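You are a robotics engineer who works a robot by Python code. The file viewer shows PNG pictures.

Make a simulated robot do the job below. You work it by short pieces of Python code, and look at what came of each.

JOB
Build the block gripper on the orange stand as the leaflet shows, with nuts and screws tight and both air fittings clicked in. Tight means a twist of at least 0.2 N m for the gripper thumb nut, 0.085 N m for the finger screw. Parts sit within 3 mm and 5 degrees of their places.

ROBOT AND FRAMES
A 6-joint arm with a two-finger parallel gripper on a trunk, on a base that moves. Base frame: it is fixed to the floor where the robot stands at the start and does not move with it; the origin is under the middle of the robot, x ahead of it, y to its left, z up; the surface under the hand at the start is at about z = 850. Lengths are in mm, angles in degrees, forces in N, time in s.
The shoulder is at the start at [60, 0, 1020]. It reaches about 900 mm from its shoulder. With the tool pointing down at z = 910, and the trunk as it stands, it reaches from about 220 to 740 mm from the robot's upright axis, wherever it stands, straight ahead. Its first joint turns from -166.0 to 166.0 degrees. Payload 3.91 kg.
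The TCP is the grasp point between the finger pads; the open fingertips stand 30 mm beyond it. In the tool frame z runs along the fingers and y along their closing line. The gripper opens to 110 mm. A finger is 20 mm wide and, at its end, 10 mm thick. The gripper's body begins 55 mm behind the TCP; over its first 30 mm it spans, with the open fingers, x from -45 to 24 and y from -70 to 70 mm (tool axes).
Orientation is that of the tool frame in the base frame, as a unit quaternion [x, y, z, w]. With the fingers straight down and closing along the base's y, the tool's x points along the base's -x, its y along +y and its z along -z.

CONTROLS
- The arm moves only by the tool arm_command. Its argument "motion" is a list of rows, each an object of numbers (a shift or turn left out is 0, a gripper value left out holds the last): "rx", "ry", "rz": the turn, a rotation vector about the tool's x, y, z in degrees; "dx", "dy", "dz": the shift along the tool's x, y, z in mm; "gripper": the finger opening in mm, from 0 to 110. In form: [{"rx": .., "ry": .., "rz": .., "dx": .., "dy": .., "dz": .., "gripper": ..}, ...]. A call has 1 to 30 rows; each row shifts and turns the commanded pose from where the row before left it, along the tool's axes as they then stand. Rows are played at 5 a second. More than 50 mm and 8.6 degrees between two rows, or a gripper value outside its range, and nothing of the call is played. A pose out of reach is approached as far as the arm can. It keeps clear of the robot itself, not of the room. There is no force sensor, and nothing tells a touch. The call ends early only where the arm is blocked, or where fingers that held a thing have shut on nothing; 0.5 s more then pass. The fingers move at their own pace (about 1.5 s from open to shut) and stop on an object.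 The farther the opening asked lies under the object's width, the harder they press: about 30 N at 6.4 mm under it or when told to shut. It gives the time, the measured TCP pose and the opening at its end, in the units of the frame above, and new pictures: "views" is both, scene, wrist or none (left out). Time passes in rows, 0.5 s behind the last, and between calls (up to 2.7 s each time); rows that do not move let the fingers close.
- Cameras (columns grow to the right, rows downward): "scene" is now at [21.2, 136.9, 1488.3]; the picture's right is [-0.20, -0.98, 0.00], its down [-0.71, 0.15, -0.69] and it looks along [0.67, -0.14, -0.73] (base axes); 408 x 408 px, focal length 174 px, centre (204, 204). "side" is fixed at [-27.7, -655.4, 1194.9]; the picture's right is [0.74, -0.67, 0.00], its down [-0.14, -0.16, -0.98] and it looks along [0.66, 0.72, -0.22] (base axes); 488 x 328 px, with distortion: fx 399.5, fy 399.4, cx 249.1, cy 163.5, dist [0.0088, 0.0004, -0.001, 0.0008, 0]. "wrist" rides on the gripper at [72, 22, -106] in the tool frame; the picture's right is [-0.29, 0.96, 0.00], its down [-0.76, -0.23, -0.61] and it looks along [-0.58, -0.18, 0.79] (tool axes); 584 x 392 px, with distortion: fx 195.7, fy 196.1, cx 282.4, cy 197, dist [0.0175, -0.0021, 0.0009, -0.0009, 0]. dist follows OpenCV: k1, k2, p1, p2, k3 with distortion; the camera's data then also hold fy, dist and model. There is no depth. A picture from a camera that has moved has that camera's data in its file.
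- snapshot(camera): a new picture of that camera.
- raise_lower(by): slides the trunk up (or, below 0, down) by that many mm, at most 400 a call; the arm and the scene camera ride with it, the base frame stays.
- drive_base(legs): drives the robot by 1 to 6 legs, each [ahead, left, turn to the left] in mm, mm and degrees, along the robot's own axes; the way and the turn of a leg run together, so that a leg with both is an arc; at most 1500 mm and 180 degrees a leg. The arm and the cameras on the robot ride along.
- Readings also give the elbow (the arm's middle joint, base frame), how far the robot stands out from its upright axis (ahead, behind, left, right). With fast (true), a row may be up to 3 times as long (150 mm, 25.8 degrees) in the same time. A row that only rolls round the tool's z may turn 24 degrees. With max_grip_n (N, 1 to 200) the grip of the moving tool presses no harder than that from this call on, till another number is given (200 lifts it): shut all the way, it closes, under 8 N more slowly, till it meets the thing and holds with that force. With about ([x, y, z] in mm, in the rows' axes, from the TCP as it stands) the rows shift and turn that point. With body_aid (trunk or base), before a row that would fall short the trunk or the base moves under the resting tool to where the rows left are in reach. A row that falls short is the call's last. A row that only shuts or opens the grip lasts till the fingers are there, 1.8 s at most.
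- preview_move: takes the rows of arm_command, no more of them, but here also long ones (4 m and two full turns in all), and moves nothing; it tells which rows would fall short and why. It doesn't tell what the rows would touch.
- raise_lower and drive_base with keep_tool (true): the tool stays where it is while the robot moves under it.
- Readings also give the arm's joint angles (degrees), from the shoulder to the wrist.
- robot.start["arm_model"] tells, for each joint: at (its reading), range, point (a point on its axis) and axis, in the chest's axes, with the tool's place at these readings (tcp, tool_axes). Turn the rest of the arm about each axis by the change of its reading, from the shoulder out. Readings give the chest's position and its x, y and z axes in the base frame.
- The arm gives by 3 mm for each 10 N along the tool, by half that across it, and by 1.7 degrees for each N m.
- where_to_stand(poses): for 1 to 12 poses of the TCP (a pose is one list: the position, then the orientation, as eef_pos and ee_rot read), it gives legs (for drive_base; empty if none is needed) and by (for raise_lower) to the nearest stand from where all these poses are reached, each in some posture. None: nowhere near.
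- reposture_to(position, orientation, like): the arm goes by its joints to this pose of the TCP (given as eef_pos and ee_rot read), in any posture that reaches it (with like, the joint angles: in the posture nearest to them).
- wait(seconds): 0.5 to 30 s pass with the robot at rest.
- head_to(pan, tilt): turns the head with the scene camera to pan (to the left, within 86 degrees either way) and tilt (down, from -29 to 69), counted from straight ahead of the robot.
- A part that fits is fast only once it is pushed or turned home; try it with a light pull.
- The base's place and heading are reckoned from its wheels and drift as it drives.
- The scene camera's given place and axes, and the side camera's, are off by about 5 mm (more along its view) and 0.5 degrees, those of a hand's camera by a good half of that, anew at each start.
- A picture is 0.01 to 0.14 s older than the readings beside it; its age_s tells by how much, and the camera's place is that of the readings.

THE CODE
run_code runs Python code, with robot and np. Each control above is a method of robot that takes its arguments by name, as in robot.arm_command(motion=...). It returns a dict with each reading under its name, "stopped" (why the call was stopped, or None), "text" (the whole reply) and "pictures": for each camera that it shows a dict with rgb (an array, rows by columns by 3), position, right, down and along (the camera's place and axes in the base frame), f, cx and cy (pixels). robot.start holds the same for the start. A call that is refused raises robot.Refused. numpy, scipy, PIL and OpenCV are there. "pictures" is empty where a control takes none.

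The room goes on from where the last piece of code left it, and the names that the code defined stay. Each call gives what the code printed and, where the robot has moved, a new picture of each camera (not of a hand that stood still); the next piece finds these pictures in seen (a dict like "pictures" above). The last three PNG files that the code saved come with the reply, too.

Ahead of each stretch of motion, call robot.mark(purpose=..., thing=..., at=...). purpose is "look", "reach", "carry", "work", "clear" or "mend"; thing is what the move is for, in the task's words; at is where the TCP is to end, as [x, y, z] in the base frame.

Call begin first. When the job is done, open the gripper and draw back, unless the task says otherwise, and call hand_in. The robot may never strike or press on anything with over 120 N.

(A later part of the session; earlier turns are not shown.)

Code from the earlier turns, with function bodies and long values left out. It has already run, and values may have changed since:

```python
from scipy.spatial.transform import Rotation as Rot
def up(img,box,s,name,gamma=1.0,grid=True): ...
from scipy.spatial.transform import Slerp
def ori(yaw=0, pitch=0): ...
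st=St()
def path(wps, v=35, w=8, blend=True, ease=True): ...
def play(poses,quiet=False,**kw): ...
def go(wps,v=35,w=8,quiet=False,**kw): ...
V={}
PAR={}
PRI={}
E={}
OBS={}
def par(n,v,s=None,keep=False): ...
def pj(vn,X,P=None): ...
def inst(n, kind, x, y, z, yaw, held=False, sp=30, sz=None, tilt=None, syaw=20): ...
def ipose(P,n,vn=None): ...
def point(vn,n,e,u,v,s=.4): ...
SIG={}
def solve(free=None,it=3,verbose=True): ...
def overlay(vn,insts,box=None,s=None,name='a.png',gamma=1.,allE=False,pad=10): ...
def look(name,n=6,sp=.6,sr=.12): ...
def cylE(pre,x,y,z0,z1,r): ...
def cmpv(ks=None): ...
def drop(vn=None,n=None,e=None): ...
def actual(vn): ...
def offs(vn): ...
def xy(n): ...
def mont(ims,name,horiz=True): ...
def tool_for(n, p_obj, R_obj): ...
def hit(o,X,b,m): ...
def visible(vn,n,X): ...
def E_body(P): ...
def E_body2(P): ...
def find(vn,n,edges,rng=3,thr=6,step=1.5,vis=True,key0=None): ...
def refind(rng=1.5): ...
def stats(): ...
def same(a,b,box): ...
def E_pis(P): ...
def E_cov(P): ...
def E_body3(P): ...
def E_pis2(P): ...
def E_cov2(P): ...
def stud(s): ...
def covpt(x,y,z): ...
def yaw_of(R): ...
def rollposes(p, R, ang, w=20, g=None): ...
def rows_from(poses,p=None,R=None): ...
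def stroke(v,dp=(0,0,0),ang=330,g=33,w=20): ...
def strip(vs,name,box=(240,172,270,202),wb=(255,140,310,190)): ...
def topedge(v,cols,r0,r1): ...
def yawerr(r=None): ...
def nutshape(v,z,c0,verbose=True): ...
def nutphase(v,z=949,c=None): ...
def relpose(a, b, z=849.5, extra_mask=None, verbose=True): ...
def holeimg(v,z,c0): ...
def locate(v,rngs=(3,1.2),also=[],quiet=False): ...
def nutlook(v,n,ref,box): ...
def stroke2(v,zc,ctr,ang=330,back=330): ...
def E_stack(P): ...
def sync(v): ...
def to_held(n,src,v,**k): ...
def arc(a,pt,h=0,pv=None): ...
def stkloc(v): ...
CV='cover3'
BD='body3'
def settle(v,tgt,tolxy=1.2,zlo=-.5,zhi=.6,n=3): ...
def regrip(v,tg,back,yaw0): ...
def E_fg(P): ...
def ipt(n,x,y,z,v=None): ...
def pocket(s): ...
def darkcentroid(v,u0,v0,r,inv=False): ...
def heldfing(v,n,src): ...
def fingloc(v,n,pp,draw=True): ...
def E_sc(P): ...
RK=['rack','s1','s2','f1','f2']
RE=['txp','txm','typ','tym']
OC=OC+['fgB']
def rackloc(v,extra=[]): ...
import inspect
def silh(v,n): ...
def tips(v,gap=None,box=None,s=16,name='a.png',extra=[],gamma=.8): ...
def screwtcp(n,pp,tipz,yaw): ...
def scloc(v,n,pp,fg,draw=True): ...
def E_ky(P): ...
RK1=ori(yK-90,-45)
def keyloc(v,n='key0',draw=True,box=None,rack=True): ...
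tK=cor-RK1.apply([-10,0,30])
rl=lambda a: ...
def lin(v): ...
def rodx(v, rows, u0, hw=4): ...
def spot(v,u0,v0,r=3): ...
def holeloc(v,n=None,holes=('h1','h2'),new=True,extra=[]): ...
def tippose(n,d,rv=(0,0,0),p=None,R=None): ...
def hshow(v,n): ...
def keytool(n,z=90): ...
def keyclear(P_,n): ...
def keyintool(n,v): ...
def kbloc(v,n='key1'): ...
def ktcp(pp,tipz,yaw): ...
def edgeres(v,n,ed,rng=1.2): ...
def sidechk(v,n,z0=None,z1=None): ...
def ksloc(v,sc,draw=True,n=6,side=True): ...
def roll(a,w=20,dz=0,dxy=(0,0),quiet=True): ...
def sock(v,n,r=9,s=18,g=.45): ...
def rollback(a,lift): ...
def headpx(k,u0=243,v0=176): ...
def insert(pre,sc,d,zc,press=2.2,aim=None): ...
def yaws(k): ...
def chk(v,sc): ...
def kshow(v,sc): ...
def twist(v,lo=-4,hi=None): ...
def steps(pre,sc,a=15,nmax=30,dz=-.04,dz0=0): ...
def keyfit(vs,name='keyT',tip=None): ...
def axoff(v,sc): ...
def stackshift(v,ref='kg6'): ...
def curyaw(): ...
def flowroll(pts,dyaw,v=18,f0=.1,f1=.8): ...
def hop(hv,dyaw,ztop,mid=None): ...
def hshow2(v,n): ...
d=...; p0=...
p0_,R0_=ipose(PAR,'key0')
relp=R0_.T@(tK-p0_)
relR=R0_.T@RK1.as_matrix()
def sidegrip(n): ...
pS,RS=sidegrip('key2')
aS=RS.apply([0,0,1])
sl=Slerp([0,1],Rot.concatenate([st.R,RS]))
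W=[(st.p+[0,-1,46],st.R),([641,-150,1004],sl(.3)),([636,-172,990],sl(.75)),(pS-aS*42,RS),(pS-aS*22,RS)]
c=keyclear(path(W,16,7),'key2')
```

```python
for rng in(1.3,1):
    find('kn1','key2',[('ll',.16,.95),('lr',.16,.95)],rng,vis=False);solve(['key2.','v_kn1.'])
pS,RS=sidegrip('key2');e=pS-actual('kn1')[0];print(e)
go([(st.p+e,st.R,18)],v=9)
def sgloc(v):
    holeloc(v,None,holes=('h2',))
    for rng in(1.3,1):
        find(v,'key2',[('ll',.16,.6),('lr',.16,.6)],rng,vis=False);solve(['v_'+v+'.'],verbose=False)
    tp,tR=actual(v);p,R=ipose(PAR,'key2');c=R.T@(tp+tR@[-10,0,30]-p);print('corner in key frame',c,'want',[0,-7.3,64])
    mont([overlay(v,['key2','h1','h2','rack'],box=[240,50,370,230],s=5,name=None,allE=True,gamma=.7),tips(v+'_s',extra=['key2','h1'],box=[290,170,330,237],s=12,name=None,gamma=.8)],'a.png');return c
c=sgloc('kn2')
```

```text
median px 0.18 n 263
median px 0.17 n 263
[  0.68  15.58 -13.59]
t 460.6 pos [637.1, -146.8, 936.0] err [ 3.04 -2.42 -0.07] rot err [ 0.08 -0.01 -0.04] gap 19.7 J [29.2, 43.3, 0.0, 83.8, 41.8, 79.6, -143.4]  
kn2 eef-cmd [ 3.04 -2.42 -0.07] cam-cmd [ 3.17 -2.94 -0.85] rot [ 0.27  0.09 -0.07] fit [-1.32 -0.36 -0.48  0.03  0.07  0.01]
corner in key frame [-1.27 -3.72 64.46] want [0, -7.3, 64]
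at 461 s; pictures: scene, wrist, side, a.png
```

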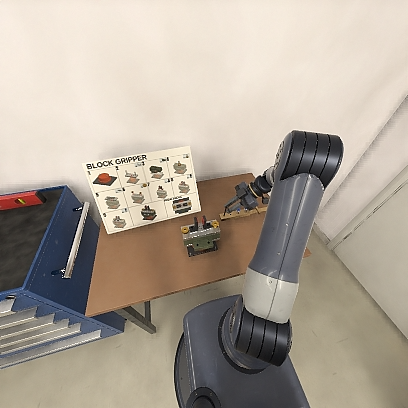

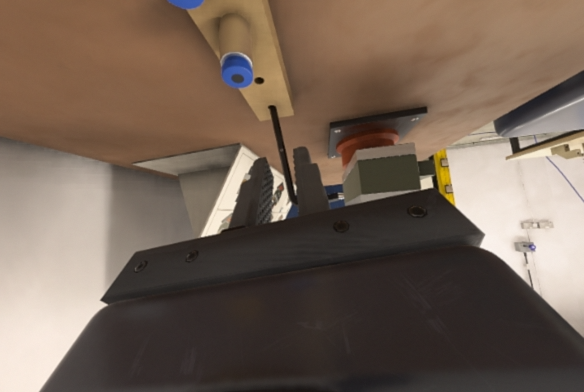

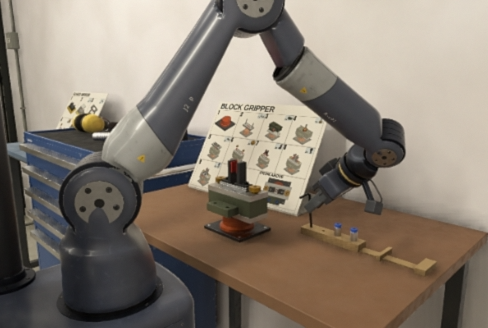

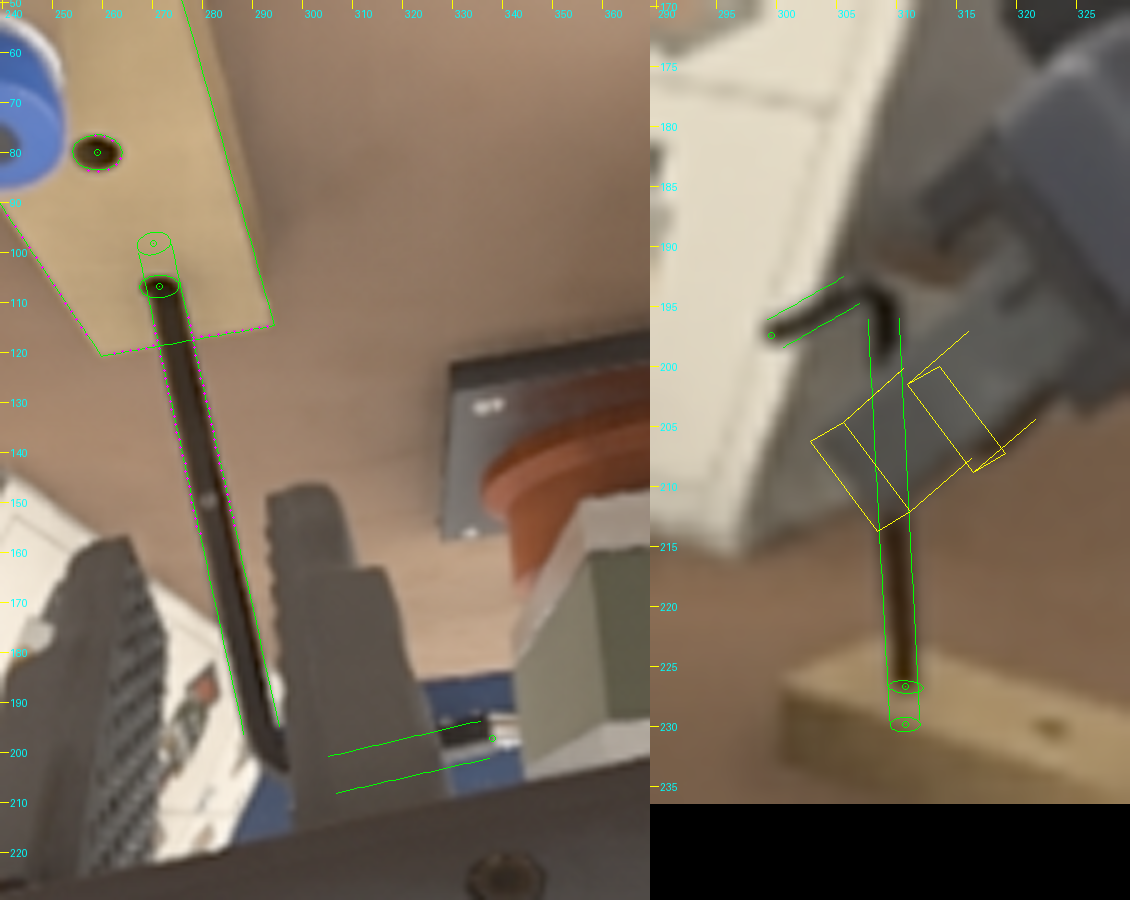

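```python
e=ipose(PAR,'key2')[1]@(np.array([0,-7.5,64])-c)
play([(st.p+e*.8,st.R,15)],quiet=True)
c=sgloc('kn3')
```

```text
kn3 eef-cmd [ 0.58 -1.79  1.13] cam-cmd [ 0.21 -1.64  1.46] rot [ 0.2   0.14 -0.08] fit [-0.04 -1.46 -1.44 -0.07  0.    0.  ]
corner in key frame [ 0.97 -7.01 65.47] want [0, -7.3, 64]
at 461 s; pictures: scene, wrist, side, a.png
```

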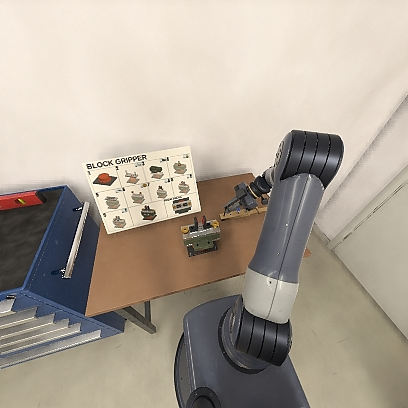

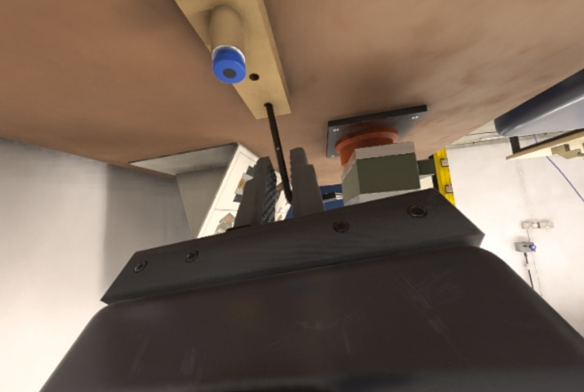

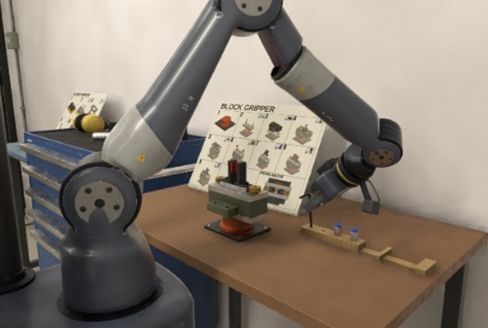

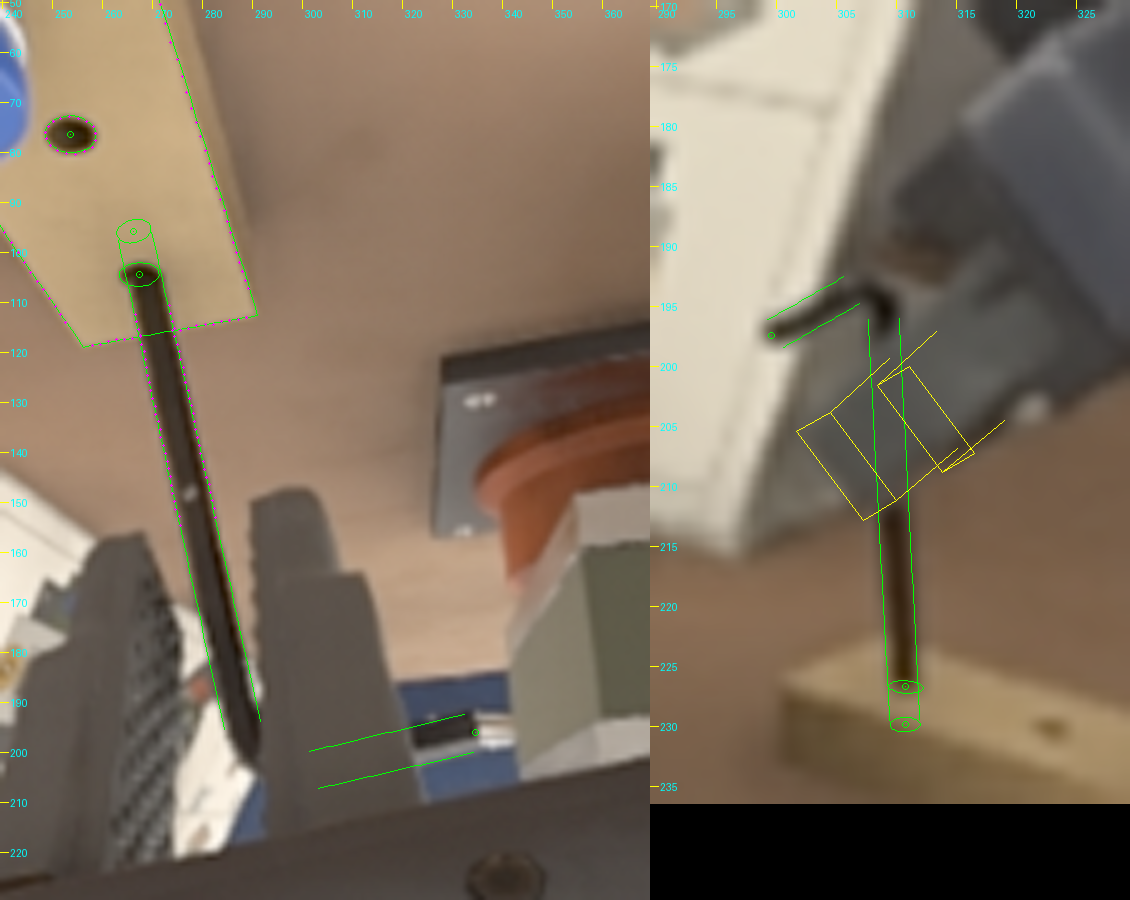

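```python
Rk=ipose(PAR,'key2')[1]
play([(st.p-Rk[:,0]*.7,st.R,13),(st.p-Rk[:,0]*.7,st.R,0)])
holeloc('kn4',None,holes=('h2',));assert 3<st.last['finger_gap']<7
to_held('keyJ','key2','kn4',sp=1,sz=1,tilt=6,syaw=6)
robot.mark(purpose='carry',thing='hex key back to its rest',at=[float(x) for x in tK])
go([(st.p+Rk[:,2]*20,st.R)],v=6)
holeloc('kn5',None,holes=('h2',))
mont([overlay('kn5',['keyJ','h1','h2','rack'],box=[230,30,370,230],s=5,name=None,allE=True,gamma=.7),tips('kn5_s',extra=['keyJ','h1'],box=[290,170,330,237],s=12,name=None,gamma=.8)],'a.png')
```

```text
t 462.2 pos [634.7, -141.6, 936.0] err [ 1.09 -0.23  0.33] rot err [ 0.16 -0.02 -0.22] gap 5.0 J [28.9, 42.9, 0.0, 84.4, 42.0, 79.2, -143.3]  
kn4 eef-cmd [ 1.09 -0.23  0.33] cam-cmd [ 0.4  -1.67  0.88] rot [ 0.28  0.06 -0.15] fit [ 0.18 -1.19 -0.99 -0.06 -0.01  0.04]
t 463.5 pos [631.7, -142.6, 955.0] err [ 0.87 -1.   -0.47] rot err [0.07 0.14 0.02] gap 5.0 J [29.0, 40.5, 0.0, 84.5, 41.6, 81.0, -141.8]  
kn5 eef-cmd [ 0.87 -1.   -0.47] cam-cmd [ 1.05 -1.07  0.3 ] rot [ 0.13  0.19 -0.07] fit [-0.94 -1.2  -0.93 -0.05  0.06 -0.01]
at 463 s; pictures: scene, wrist, side, a.png
```

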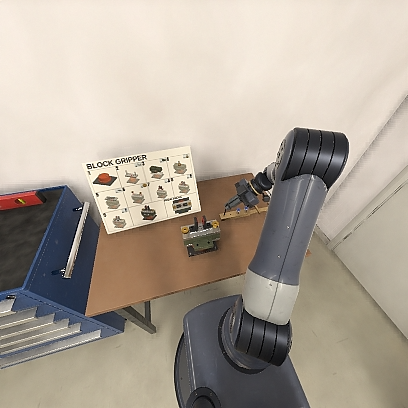

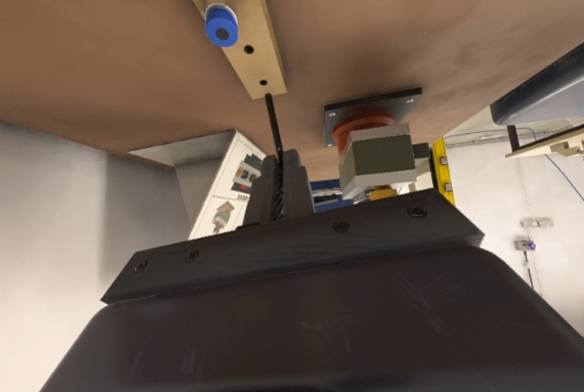

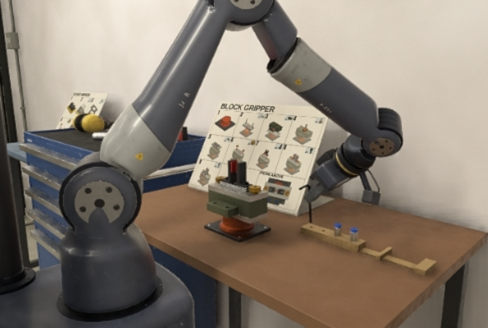

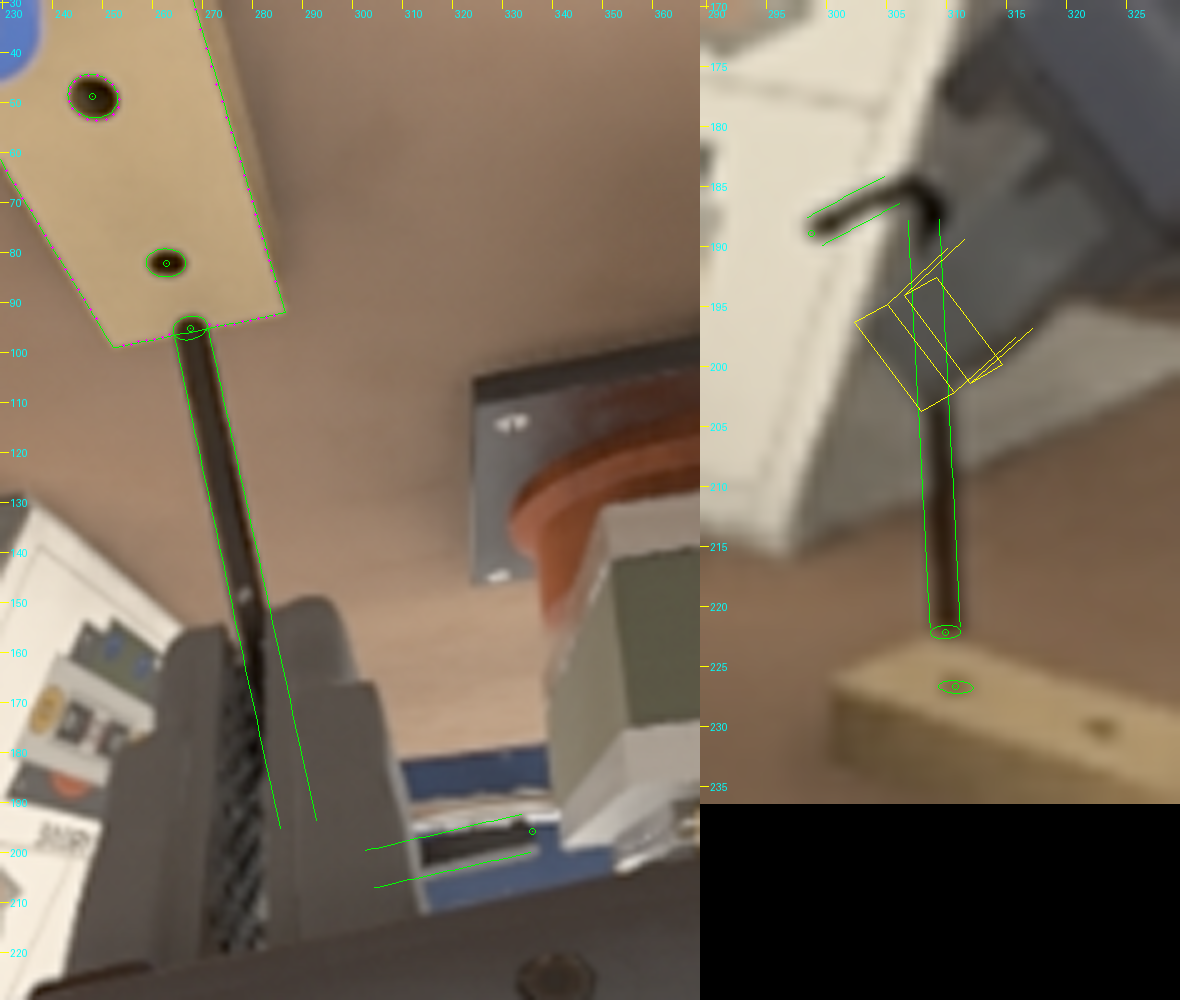

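```python
sync('kn5')
pK,RKp=tool_for('keyJ',*ipose(PAR,'key0'));print(pK,np.degrees((RKp*RK1.inv()).as_rotvec()))
go([(st.p+[0,-6,38],st.R),([640,-200,1012],rl(160)),([645,-290,1003],rl(100)),([646,-345,960],rl(35)),(pK+[0,0,30],RKp),(pK+[0,0,10],RKp)],v=16,w=8)
def restloc(v):
    holeloc(v,None,holes=());p,R=ipose(PAR,'keyJ',v);p0,R0k=ipose(PAR,'key0');d=ipt('keyJ',0,0,60,v)-ipt('key0',0,0,60);print('off',d,Rot.from_matrix(R@R0k.T).as_rotvec(degrees=True),offs(v))
    mont([tips(v,box=[230,30,370,230],s=4,name=None,extra=['keyJ','rack']),tips(v+'_s',extra=['keyJ'],box=[365,232,440,280],s=11,name=None)],'a.png');return d
d=restloc('ko1')
```

```text
[ 645.5  -361.94  884.36] [-0.28  0.43 -0.07]
t 470.2 pos [648.4, -360.1, 893.6] err [ 2.9   1.84 -0.76] rot err [ 0.17 -0.09  0.58] gap 5.0 J [44.7, 67.9, 0.0, 42.3, 29.1, 104.4, 40.7]  
ko1 eef-cmd [ 2.9   1.84 -0.76] cam-cmd [ 2.29  1.61 -0.92] rot [ 0.18 -0.09  0.5 ] fit [-0.74 -0.36  0.04  0.    0.02  0.08]
off [1.37 1.31 9.17] [ 0.19 -0.07  0.58] [ 1.54  1.26 -0.89]
at 470 s; pictures: scene, wrist, side, a.png
```

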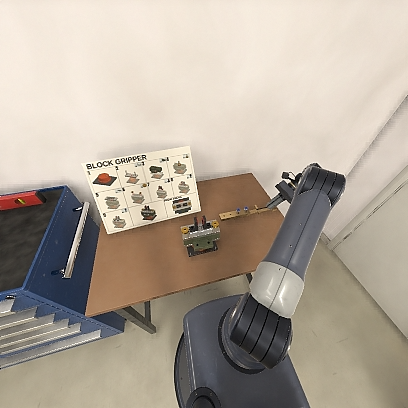

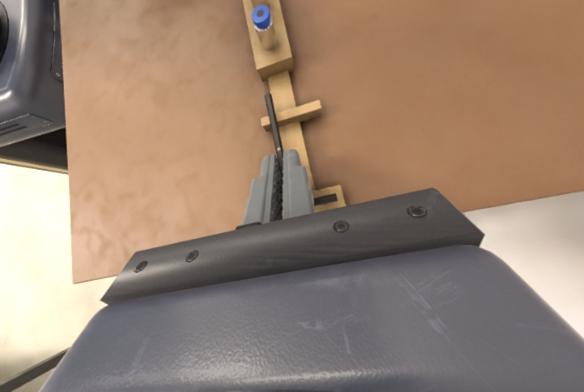

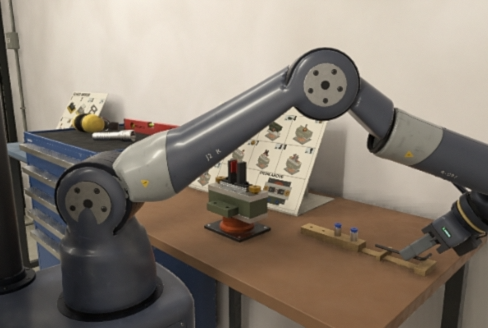

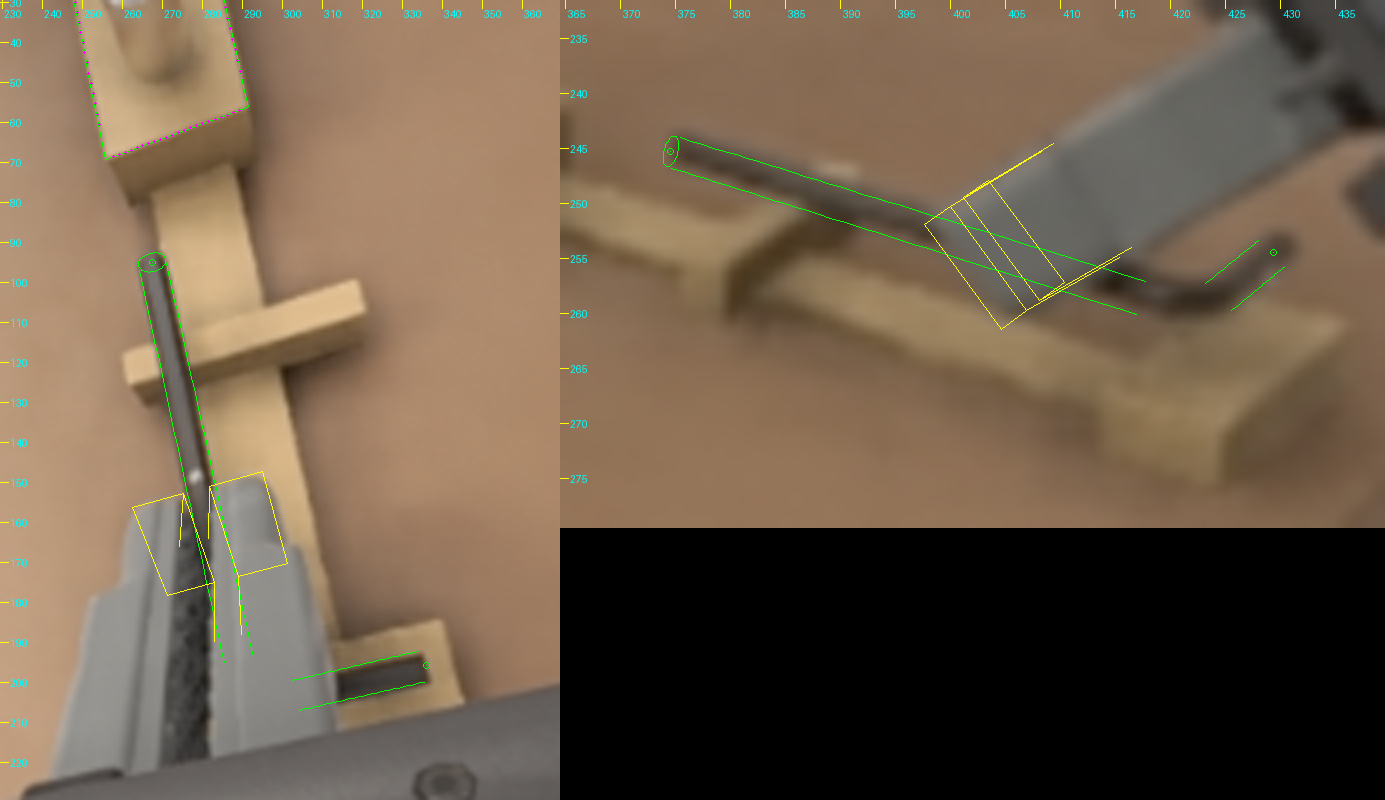

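```python
go([(st.p+[-1,-1,-10],st.R)],v=4)
d=restloc('ko2')
if d[2]<1.2:
    robot.mark(purpose='clear',thing='hex key',at=[645.,-368.,915.])
    play([(st.p,st.R,14),(st.p,st.R,24)],quiet=True)
    restloc('ko3')
def fcrop(v,n,r=16,s=10):
    u=pj(v,ipt(n,0,0,-10));k=np.linalg.norm(pj(v,ipt(n,0,0,0))-pj(v,ipt(n,0,0,-25)));r=int(max(16,k*.5+22 if not V[v].get('side') else 12));return up(V[v]['rgb'],(u[0]-r,u[1]-r,u[0]+r,u[1]+r),max(4,int(200/r)),None,.8)
mont([mont([fcrop(*a) for a in b],None) for b in([('ka7','f1'),('kn1','f1'),('ka1','f2')],[('sb2','f1'),('sb2','f2'),('ko1_s','f1')])],'b.png',False)
```

```text
t 471.3 pos [646.1, -359.8, 885.2] err [1.6  3.14 0.84] rot err [ 0.2  -0.05  0.51] gap 5.0 J [44.7, 68.8, 0.0, 42.4, 28.9, 103.6, 40.1]  
ko2 eef-cmd [1.6  3.14 0.84] cam-cmd [ 2.41  1.56 -0.6 ] rot [ 0.21 -0.06  0.52] fit [-0.61 -0.01  0.24  0.02  0.01  0.06]
off [ 0.62  0.61 -0.29] [ 0.23 -0.05  0.58] [ 1.8   1.54 -0.36]
ko3 eef-cmd [3.2  2.94 0.04] cam-cmd [ 2.23  1.23 -1.39] rot [ 0.23 -0.06 -0.03] fit [-0.73  0.06  0.47  0.05  0.01  0.08]
off [ 0.5   0.39 -0.83] [ 0.27 -0.05  0.05] [ 1.5   1.29 -0.92]
at 472 s; pictures: scene, wrist, side, a.png, b.png
```

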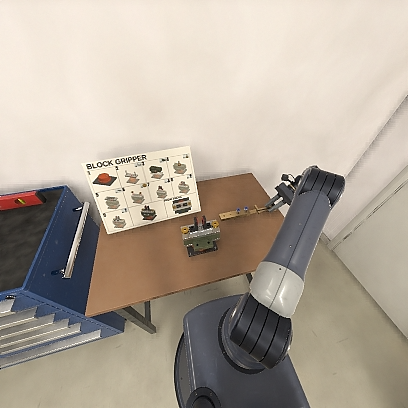

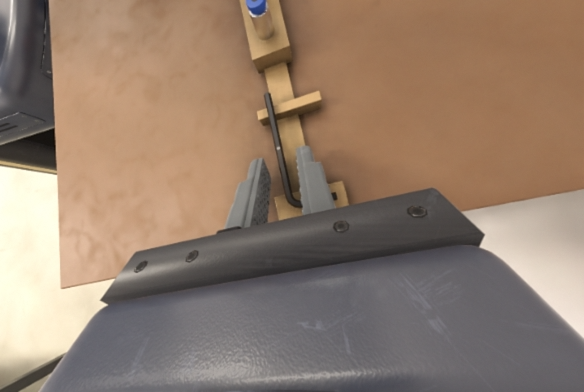

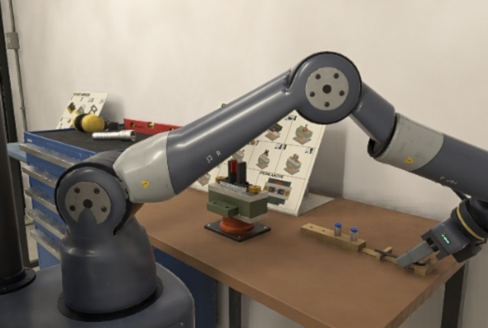

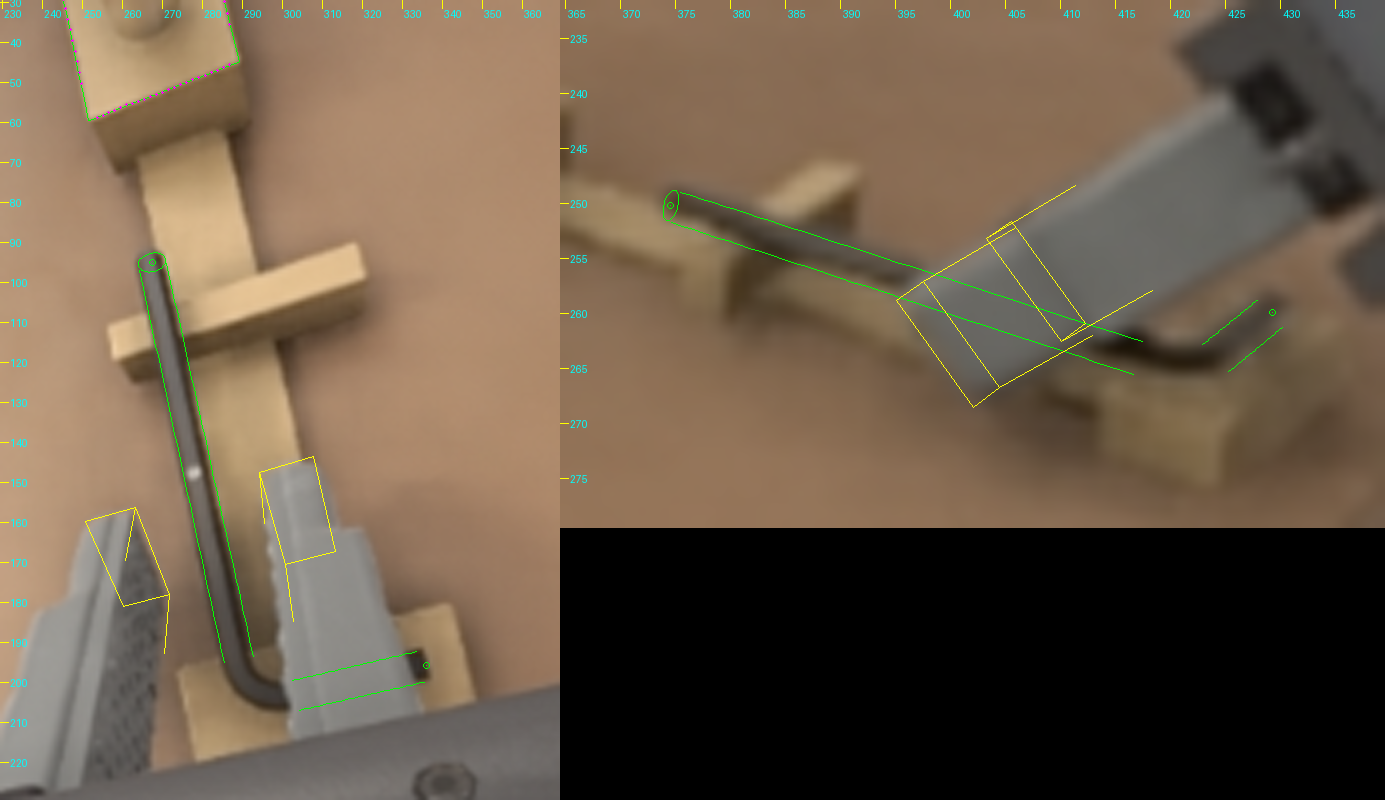

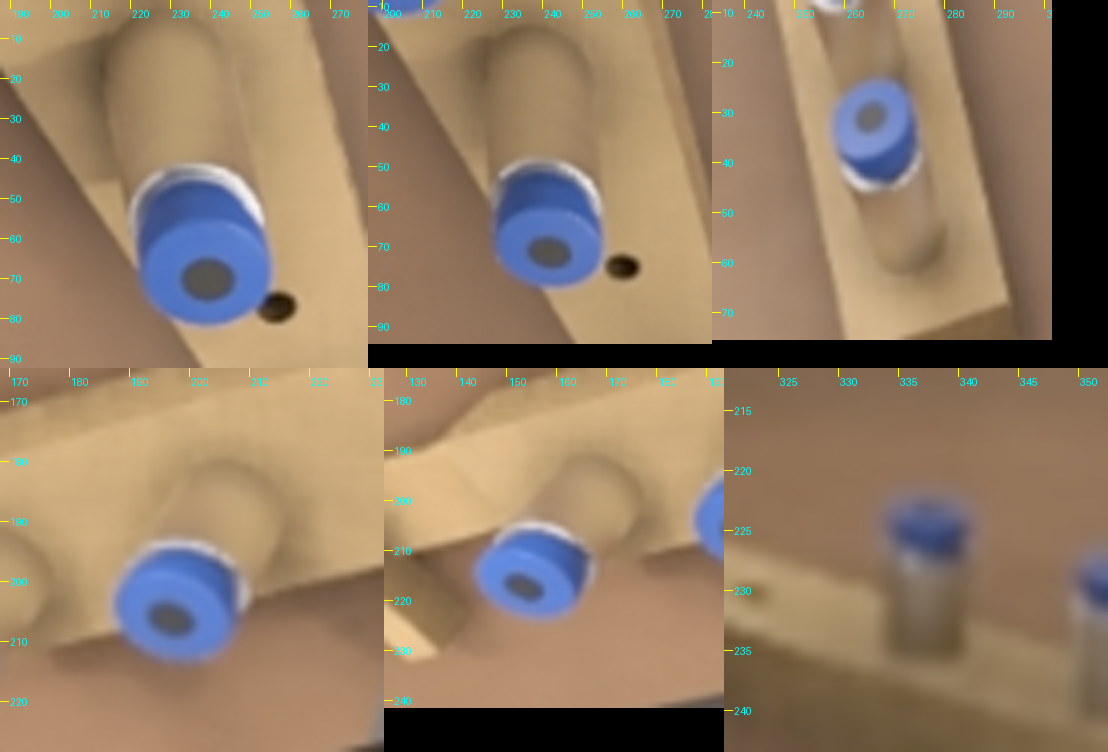

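```python
for k in [k for k in OBS if k[1] in('f1','f2')]: OBS.pop(k)
for n in('f1','f2'): PAR[n+'.z']=890.5;PRI[n+'.z']=(890.5,3)
for v,n,u in(('ka7','f1',(239,69.8)),('kn1','f1',(241.5,71.3)),('sb2','f1',(197,206.2)),('sb2','f2',(153.3,217.3)),('ka1','f2',(265,31))): point(v,n,'c',*u,.6)
solve(['f1.','f2.'])
for rng in(1.5,1):
    for v in('ka5','ka6','ka7','kn1','kn2','sb1','sb2','sb4','km1','km5'): find(v,'f1',['in'],rng,vis=False)
    for v in('ka1','ko1','sb1','sb2','sb4','km1','km5'): find(v,'f2',['in'],rng,vis=False)
    for v in('ka7','kn1','sb2'): find(v,'f1',['top'],rng,vis=False)
    solve(['f1.','f2.','ft.'])
print({k:(round(float(PAR[k]),2),round(float(SIG[k]),2)) for k in PAR if k.startswith(('f1.','f2.','ft.'))})
print({k:round(float(PAR[k]),2) for k in PAR if k.startswith(('st.','bd.','pl.','stand.','body3.','cover3.'))})
print([k for k in V if not k.endswith('_s')][:40])
mont([overlay(v,[n],name=None,s=7,allE=True,gamma=.8) for v,n in(('ka7','f1'),('sb2','f1'),('ka1','f2'))],'a.png')
```

```text
median px 0.04 n 10
median px 0.16 n 407
median px 0.17 n 408
{'ft.R': (6.92, 0.08), 'ft.r': (2.89, 0.04), 'f1.x': (646.85, 0.05), 'f1.y': (-190.29, 0.08), 'f1.yaw': (-0.0, 0.01), 'f1.z': (890.11, 0.08), 'f2.x': (648.86, 0.1), 'f2.y': (-228.37, 0.11), 'f2.yaw': (-0.0, 0.01), 'f2.z': (889.96, 0.1)}
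{'pl.L': 69.8, 'pl.W': 27.88, 'pl.H': 10.96, 'pl.pin': 21.94, 'pl.hr': 4.55, 'pl.stud': 56.8, 'pl.sh': 69.14, 'pl.sr': 3.5, 'stand.x': 537.08, 'stand.y': 8.71, 'stand.yaw': 92.63, 'bd.H': 35.13, 'bd.bore': 18.79, 'bd.hr': 4.89, 'bd.lx': 35.41, 'bd.ly': 59.25, 'bd.lh': 17.58, 'bd.px': 20.97, 'bd.py': 46.03, 'bd.pr': 4.62, 'bd.b2': 18.5, 'cover3.x': 537.04, 'cover3.y': 9.03, 'cover3.yaw': 92.52, 'cover3.z': 937.78, 'body3.x': 537.13, 'body3.y': 9.11, 'body3.yaw': 91.84}
['w0', 'leaf1', 'leaf2', 'plate1', 'plate2', 'plate3', 'plate4', 'plate5', 'plate6', 'plate7', 'plate8', 'plate9', 'body1', 'body2', 'body3', 'body4', 'body5', 'body6', 'pis1', 'pis2', 'pis3', 'pis4', 'pis5', 'cov1', 'cov2', 'cov3', 'cov4', 'cov5', 'nut1', 'nut2', 'nut3', 'nut4', 'nut5', 'nut6', 'nut7', 'nut8', 'nut9o', 'nut9', 'nut10o', 'nut10']
at 472 s; pictures: a.png
```

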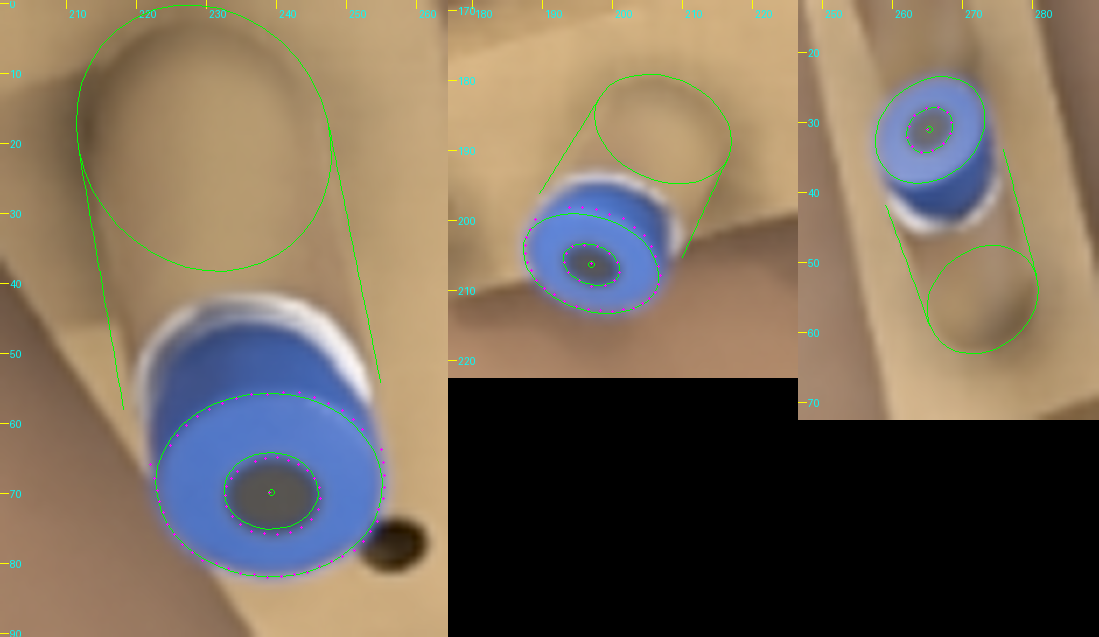

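```python
mont([up(V[k]['rgb'],(0,0,584,300),2,None,1.) for k in('leaf1','leaf2')],'a.png',False)
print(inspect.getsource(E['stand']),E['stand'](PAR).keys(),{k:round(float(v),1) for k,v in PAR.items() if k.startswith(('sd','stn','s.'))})
overlay('ka7',['stand',BD,CV],box=[315,80,450,215],s=7,name='b.png',allE=True,gamma=.7)
```

```text
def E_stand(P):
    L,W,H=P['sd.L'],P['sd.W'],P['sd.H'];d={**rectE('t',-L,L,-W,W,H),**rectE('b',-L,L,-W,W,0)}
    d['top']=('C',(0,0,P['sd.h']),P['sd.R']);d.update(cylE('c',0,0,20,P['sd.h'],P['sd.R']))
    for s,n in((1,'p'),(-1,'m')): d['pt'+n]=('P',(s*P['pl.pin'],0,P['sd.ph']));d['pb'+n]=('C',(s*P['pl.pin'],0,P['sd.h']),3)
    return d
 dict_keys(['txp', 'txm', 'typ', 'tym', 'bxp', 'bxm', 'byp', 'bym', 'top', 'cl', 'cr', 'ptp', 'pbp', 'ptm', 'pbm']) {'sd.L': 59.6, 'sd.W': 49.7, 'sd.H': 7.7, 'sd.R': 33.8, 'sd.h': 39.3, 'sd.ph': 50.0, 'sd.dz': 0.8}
at 472 s; pictures: a.png, b.png
```

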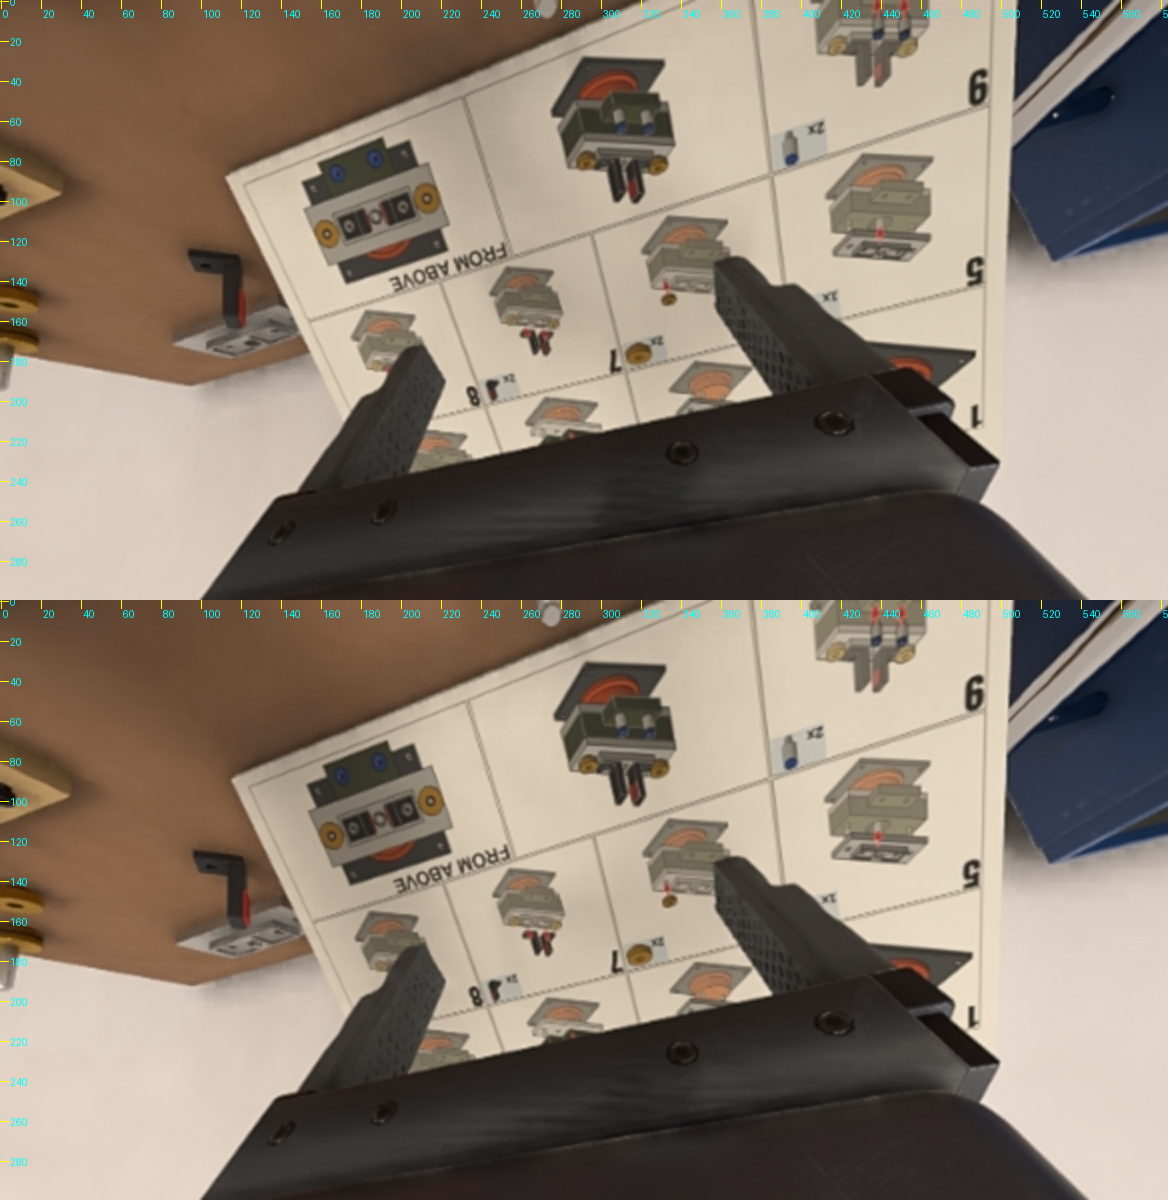

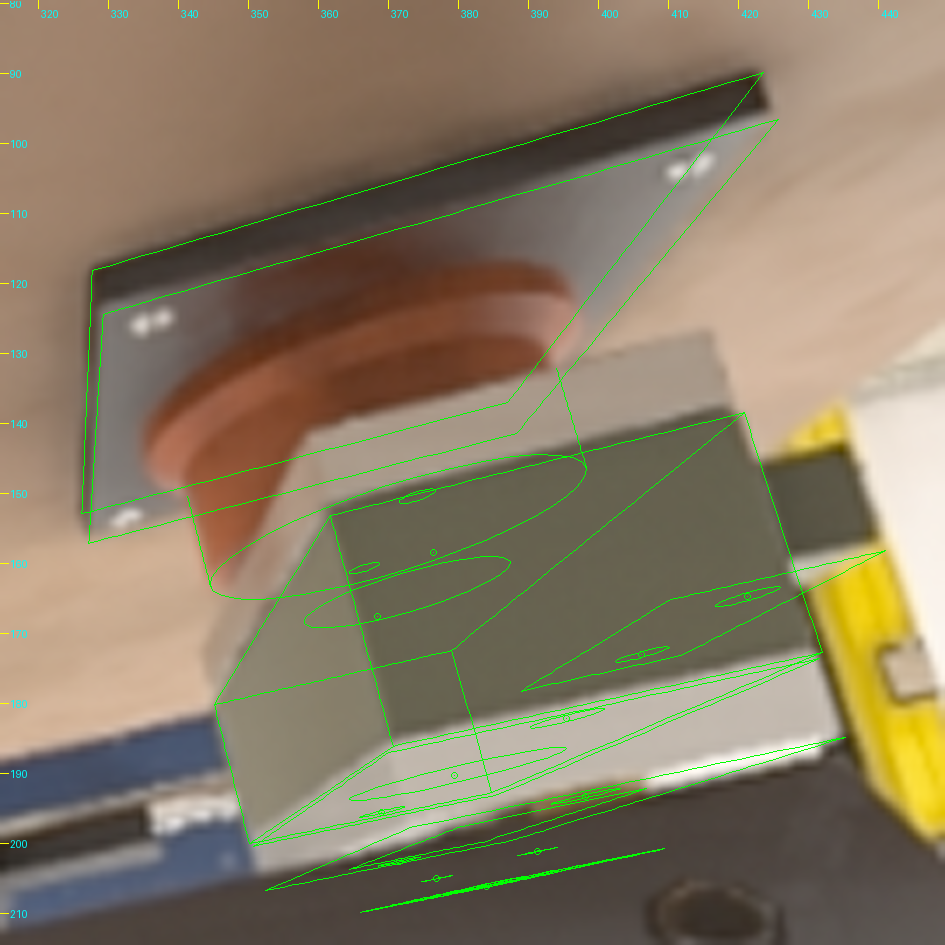

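```python
par('ft.b',7.5,.5);par('ft.H',25.3,.3);par('ft.s',4,.5);par('ft.L',10,4)
def E_fit(P):
    H,L=P['ft.H'],P['ft.L']
    return {'top':('C',(0,0,0),P['ft.R']),'in':('C',(0,0,0),P['ft.r']),'c':('P',(0,0,0)),'low':('C',(0,0,-H),P['ft.b']),**cylE('b',0,0,-H,-6.5,P['ft.b']),**cylE('s',0,0,-H-L,-H,P['ft.s']),'tip':('C',(0,0,-H-L),P['ft.s'])}
E['fit']=E_fit
PF=15.
def fitgrasp(n,yaw): R=ori(yaw,PF);return ipt(n,0,0,-PAR['ft.H']+7)-R.apply([0,0,30]),R
tg,RF=fitgrasp('f2',-55.)
sync('ko3');a1=st.R.apply([0,0,1])
robot.mark(purpose='reach',thing='first air fitting',at=[float(x) for x in tg])
sl=Slerp([0,1],Rot.concatenate([st.R,RF]))
go([(st.p-a1*6+[0,0,26],st.R),([645,-310,960],sl(.45),27),(tg+[0,-12,56],sl(.93),30),(tg+[0,0,30],RF)],v=20,w=8)
def fitloc(v,n,draw=True):
    look(v);V[v]['occ']=RK+OC
    for rng in(3.5,1.5,1.):
        find(v,'rack',RE,rng)
        if rng<3:
            for m in('h1','h2'): find(v,m,['top'],rng)
            for m in('f1','f2'):
                if m in RK: find(v,m,['in'],rng)
        solve(['v_'+v+'.'],verbose=False)
    cmpv([v]);e=actual(v)[0]-tg;print('off',e)
    if draw: mont([tips(v,box=[220,70,350,220],s=5,name=None,extra=[n,'rack','h1','h2']),tips(v+'_s',extra=[n],s=14,name=None)],'a.png')
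    return e
e=fitloc('ta1','f2');up(V['ta1_s']['rgb'],(355,235,445,285),9,'b.png',.7)
```

```text
t 475.7 pos [645.6, -219.7, 930.1] err [ 1.19  2.31 -0.54] rot err [ 0.2  -0.11  0.3 ] gap 29.8 J [16.1, 31.7, 0.0, 93.2, -13.2, 44.0, 47.5]  
ta1 eef-cmd [ 1.19  2.31 -0.54] cam-cmd [ 1.98  1.6  -0.61] rot [ 0.08 -0.16  0.17] fit [-1.59  0.23 -0.49 -0.02  0.05  0.06]
off [ 0.39  1.82 28.91]
at 476 s; pictures: scene, wrist, side, a.png, b.png
```

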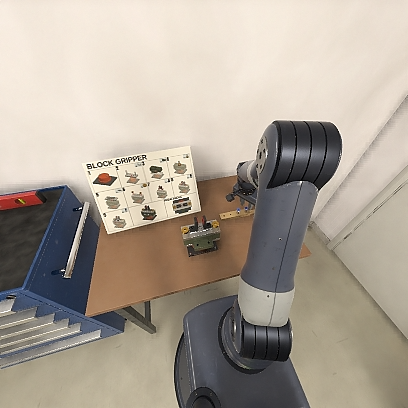

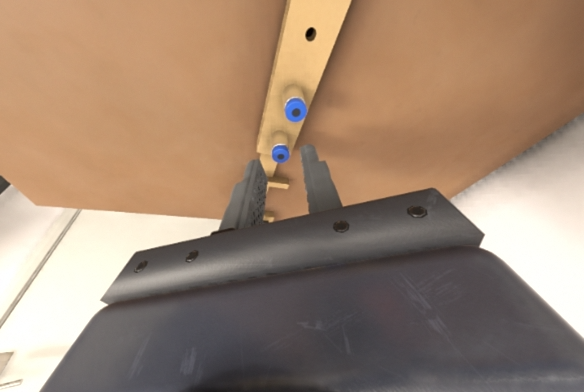

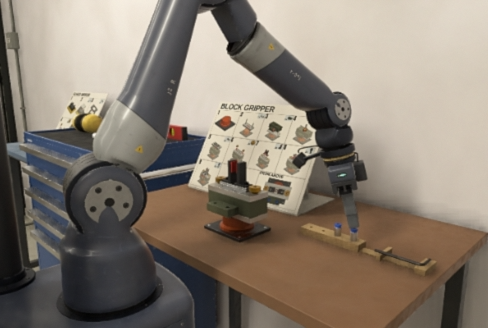

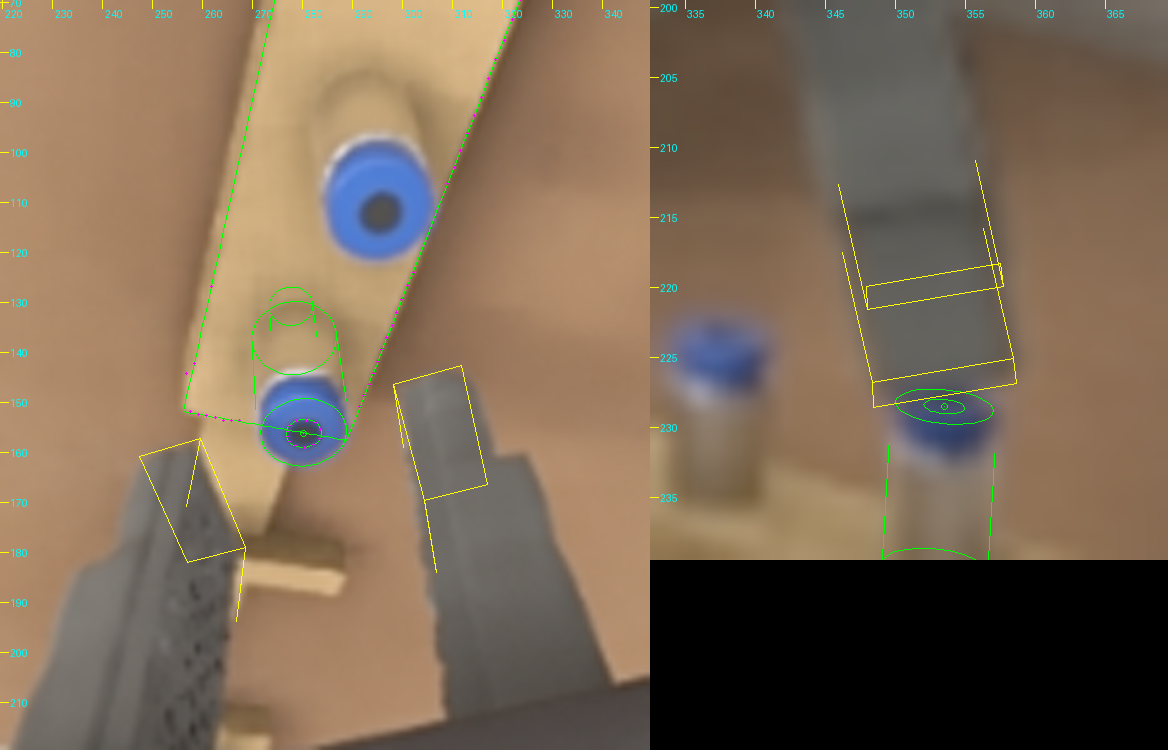

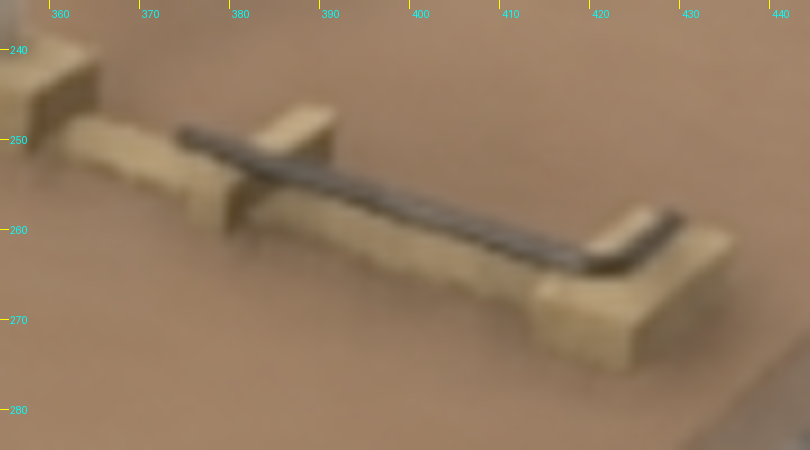

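```python
go([(st.p-e*[.8,.8,1],st.R,23)],v=9)
e=fitloc('ta2','f2');print(RF.inv().apply(e))
```

```text
t 477.2 pos [644.9, -221.8, 901.2] err [ 0.8   1.67 -0.54] rot err [-0.46  0.09  0.17] gap 23.8 J [16.1, 34.8, 0.0, 94.6, -15.2, 39.7, 49.6]  
ta2 eef-cmd [ 0.8   1.67 -0.54] cam-cmd [ 0.67  1.27 -0.25] rot [-0.41  0.05  0.22] fit [-1.12  0.56 -0.44 -0.03  0.03  0.07]
off [-0.76  0.37  0.4 ]
[ 0.61 -0.41 -0.58]
at 477 s; pictures: scene, wrist, side, a.png
```

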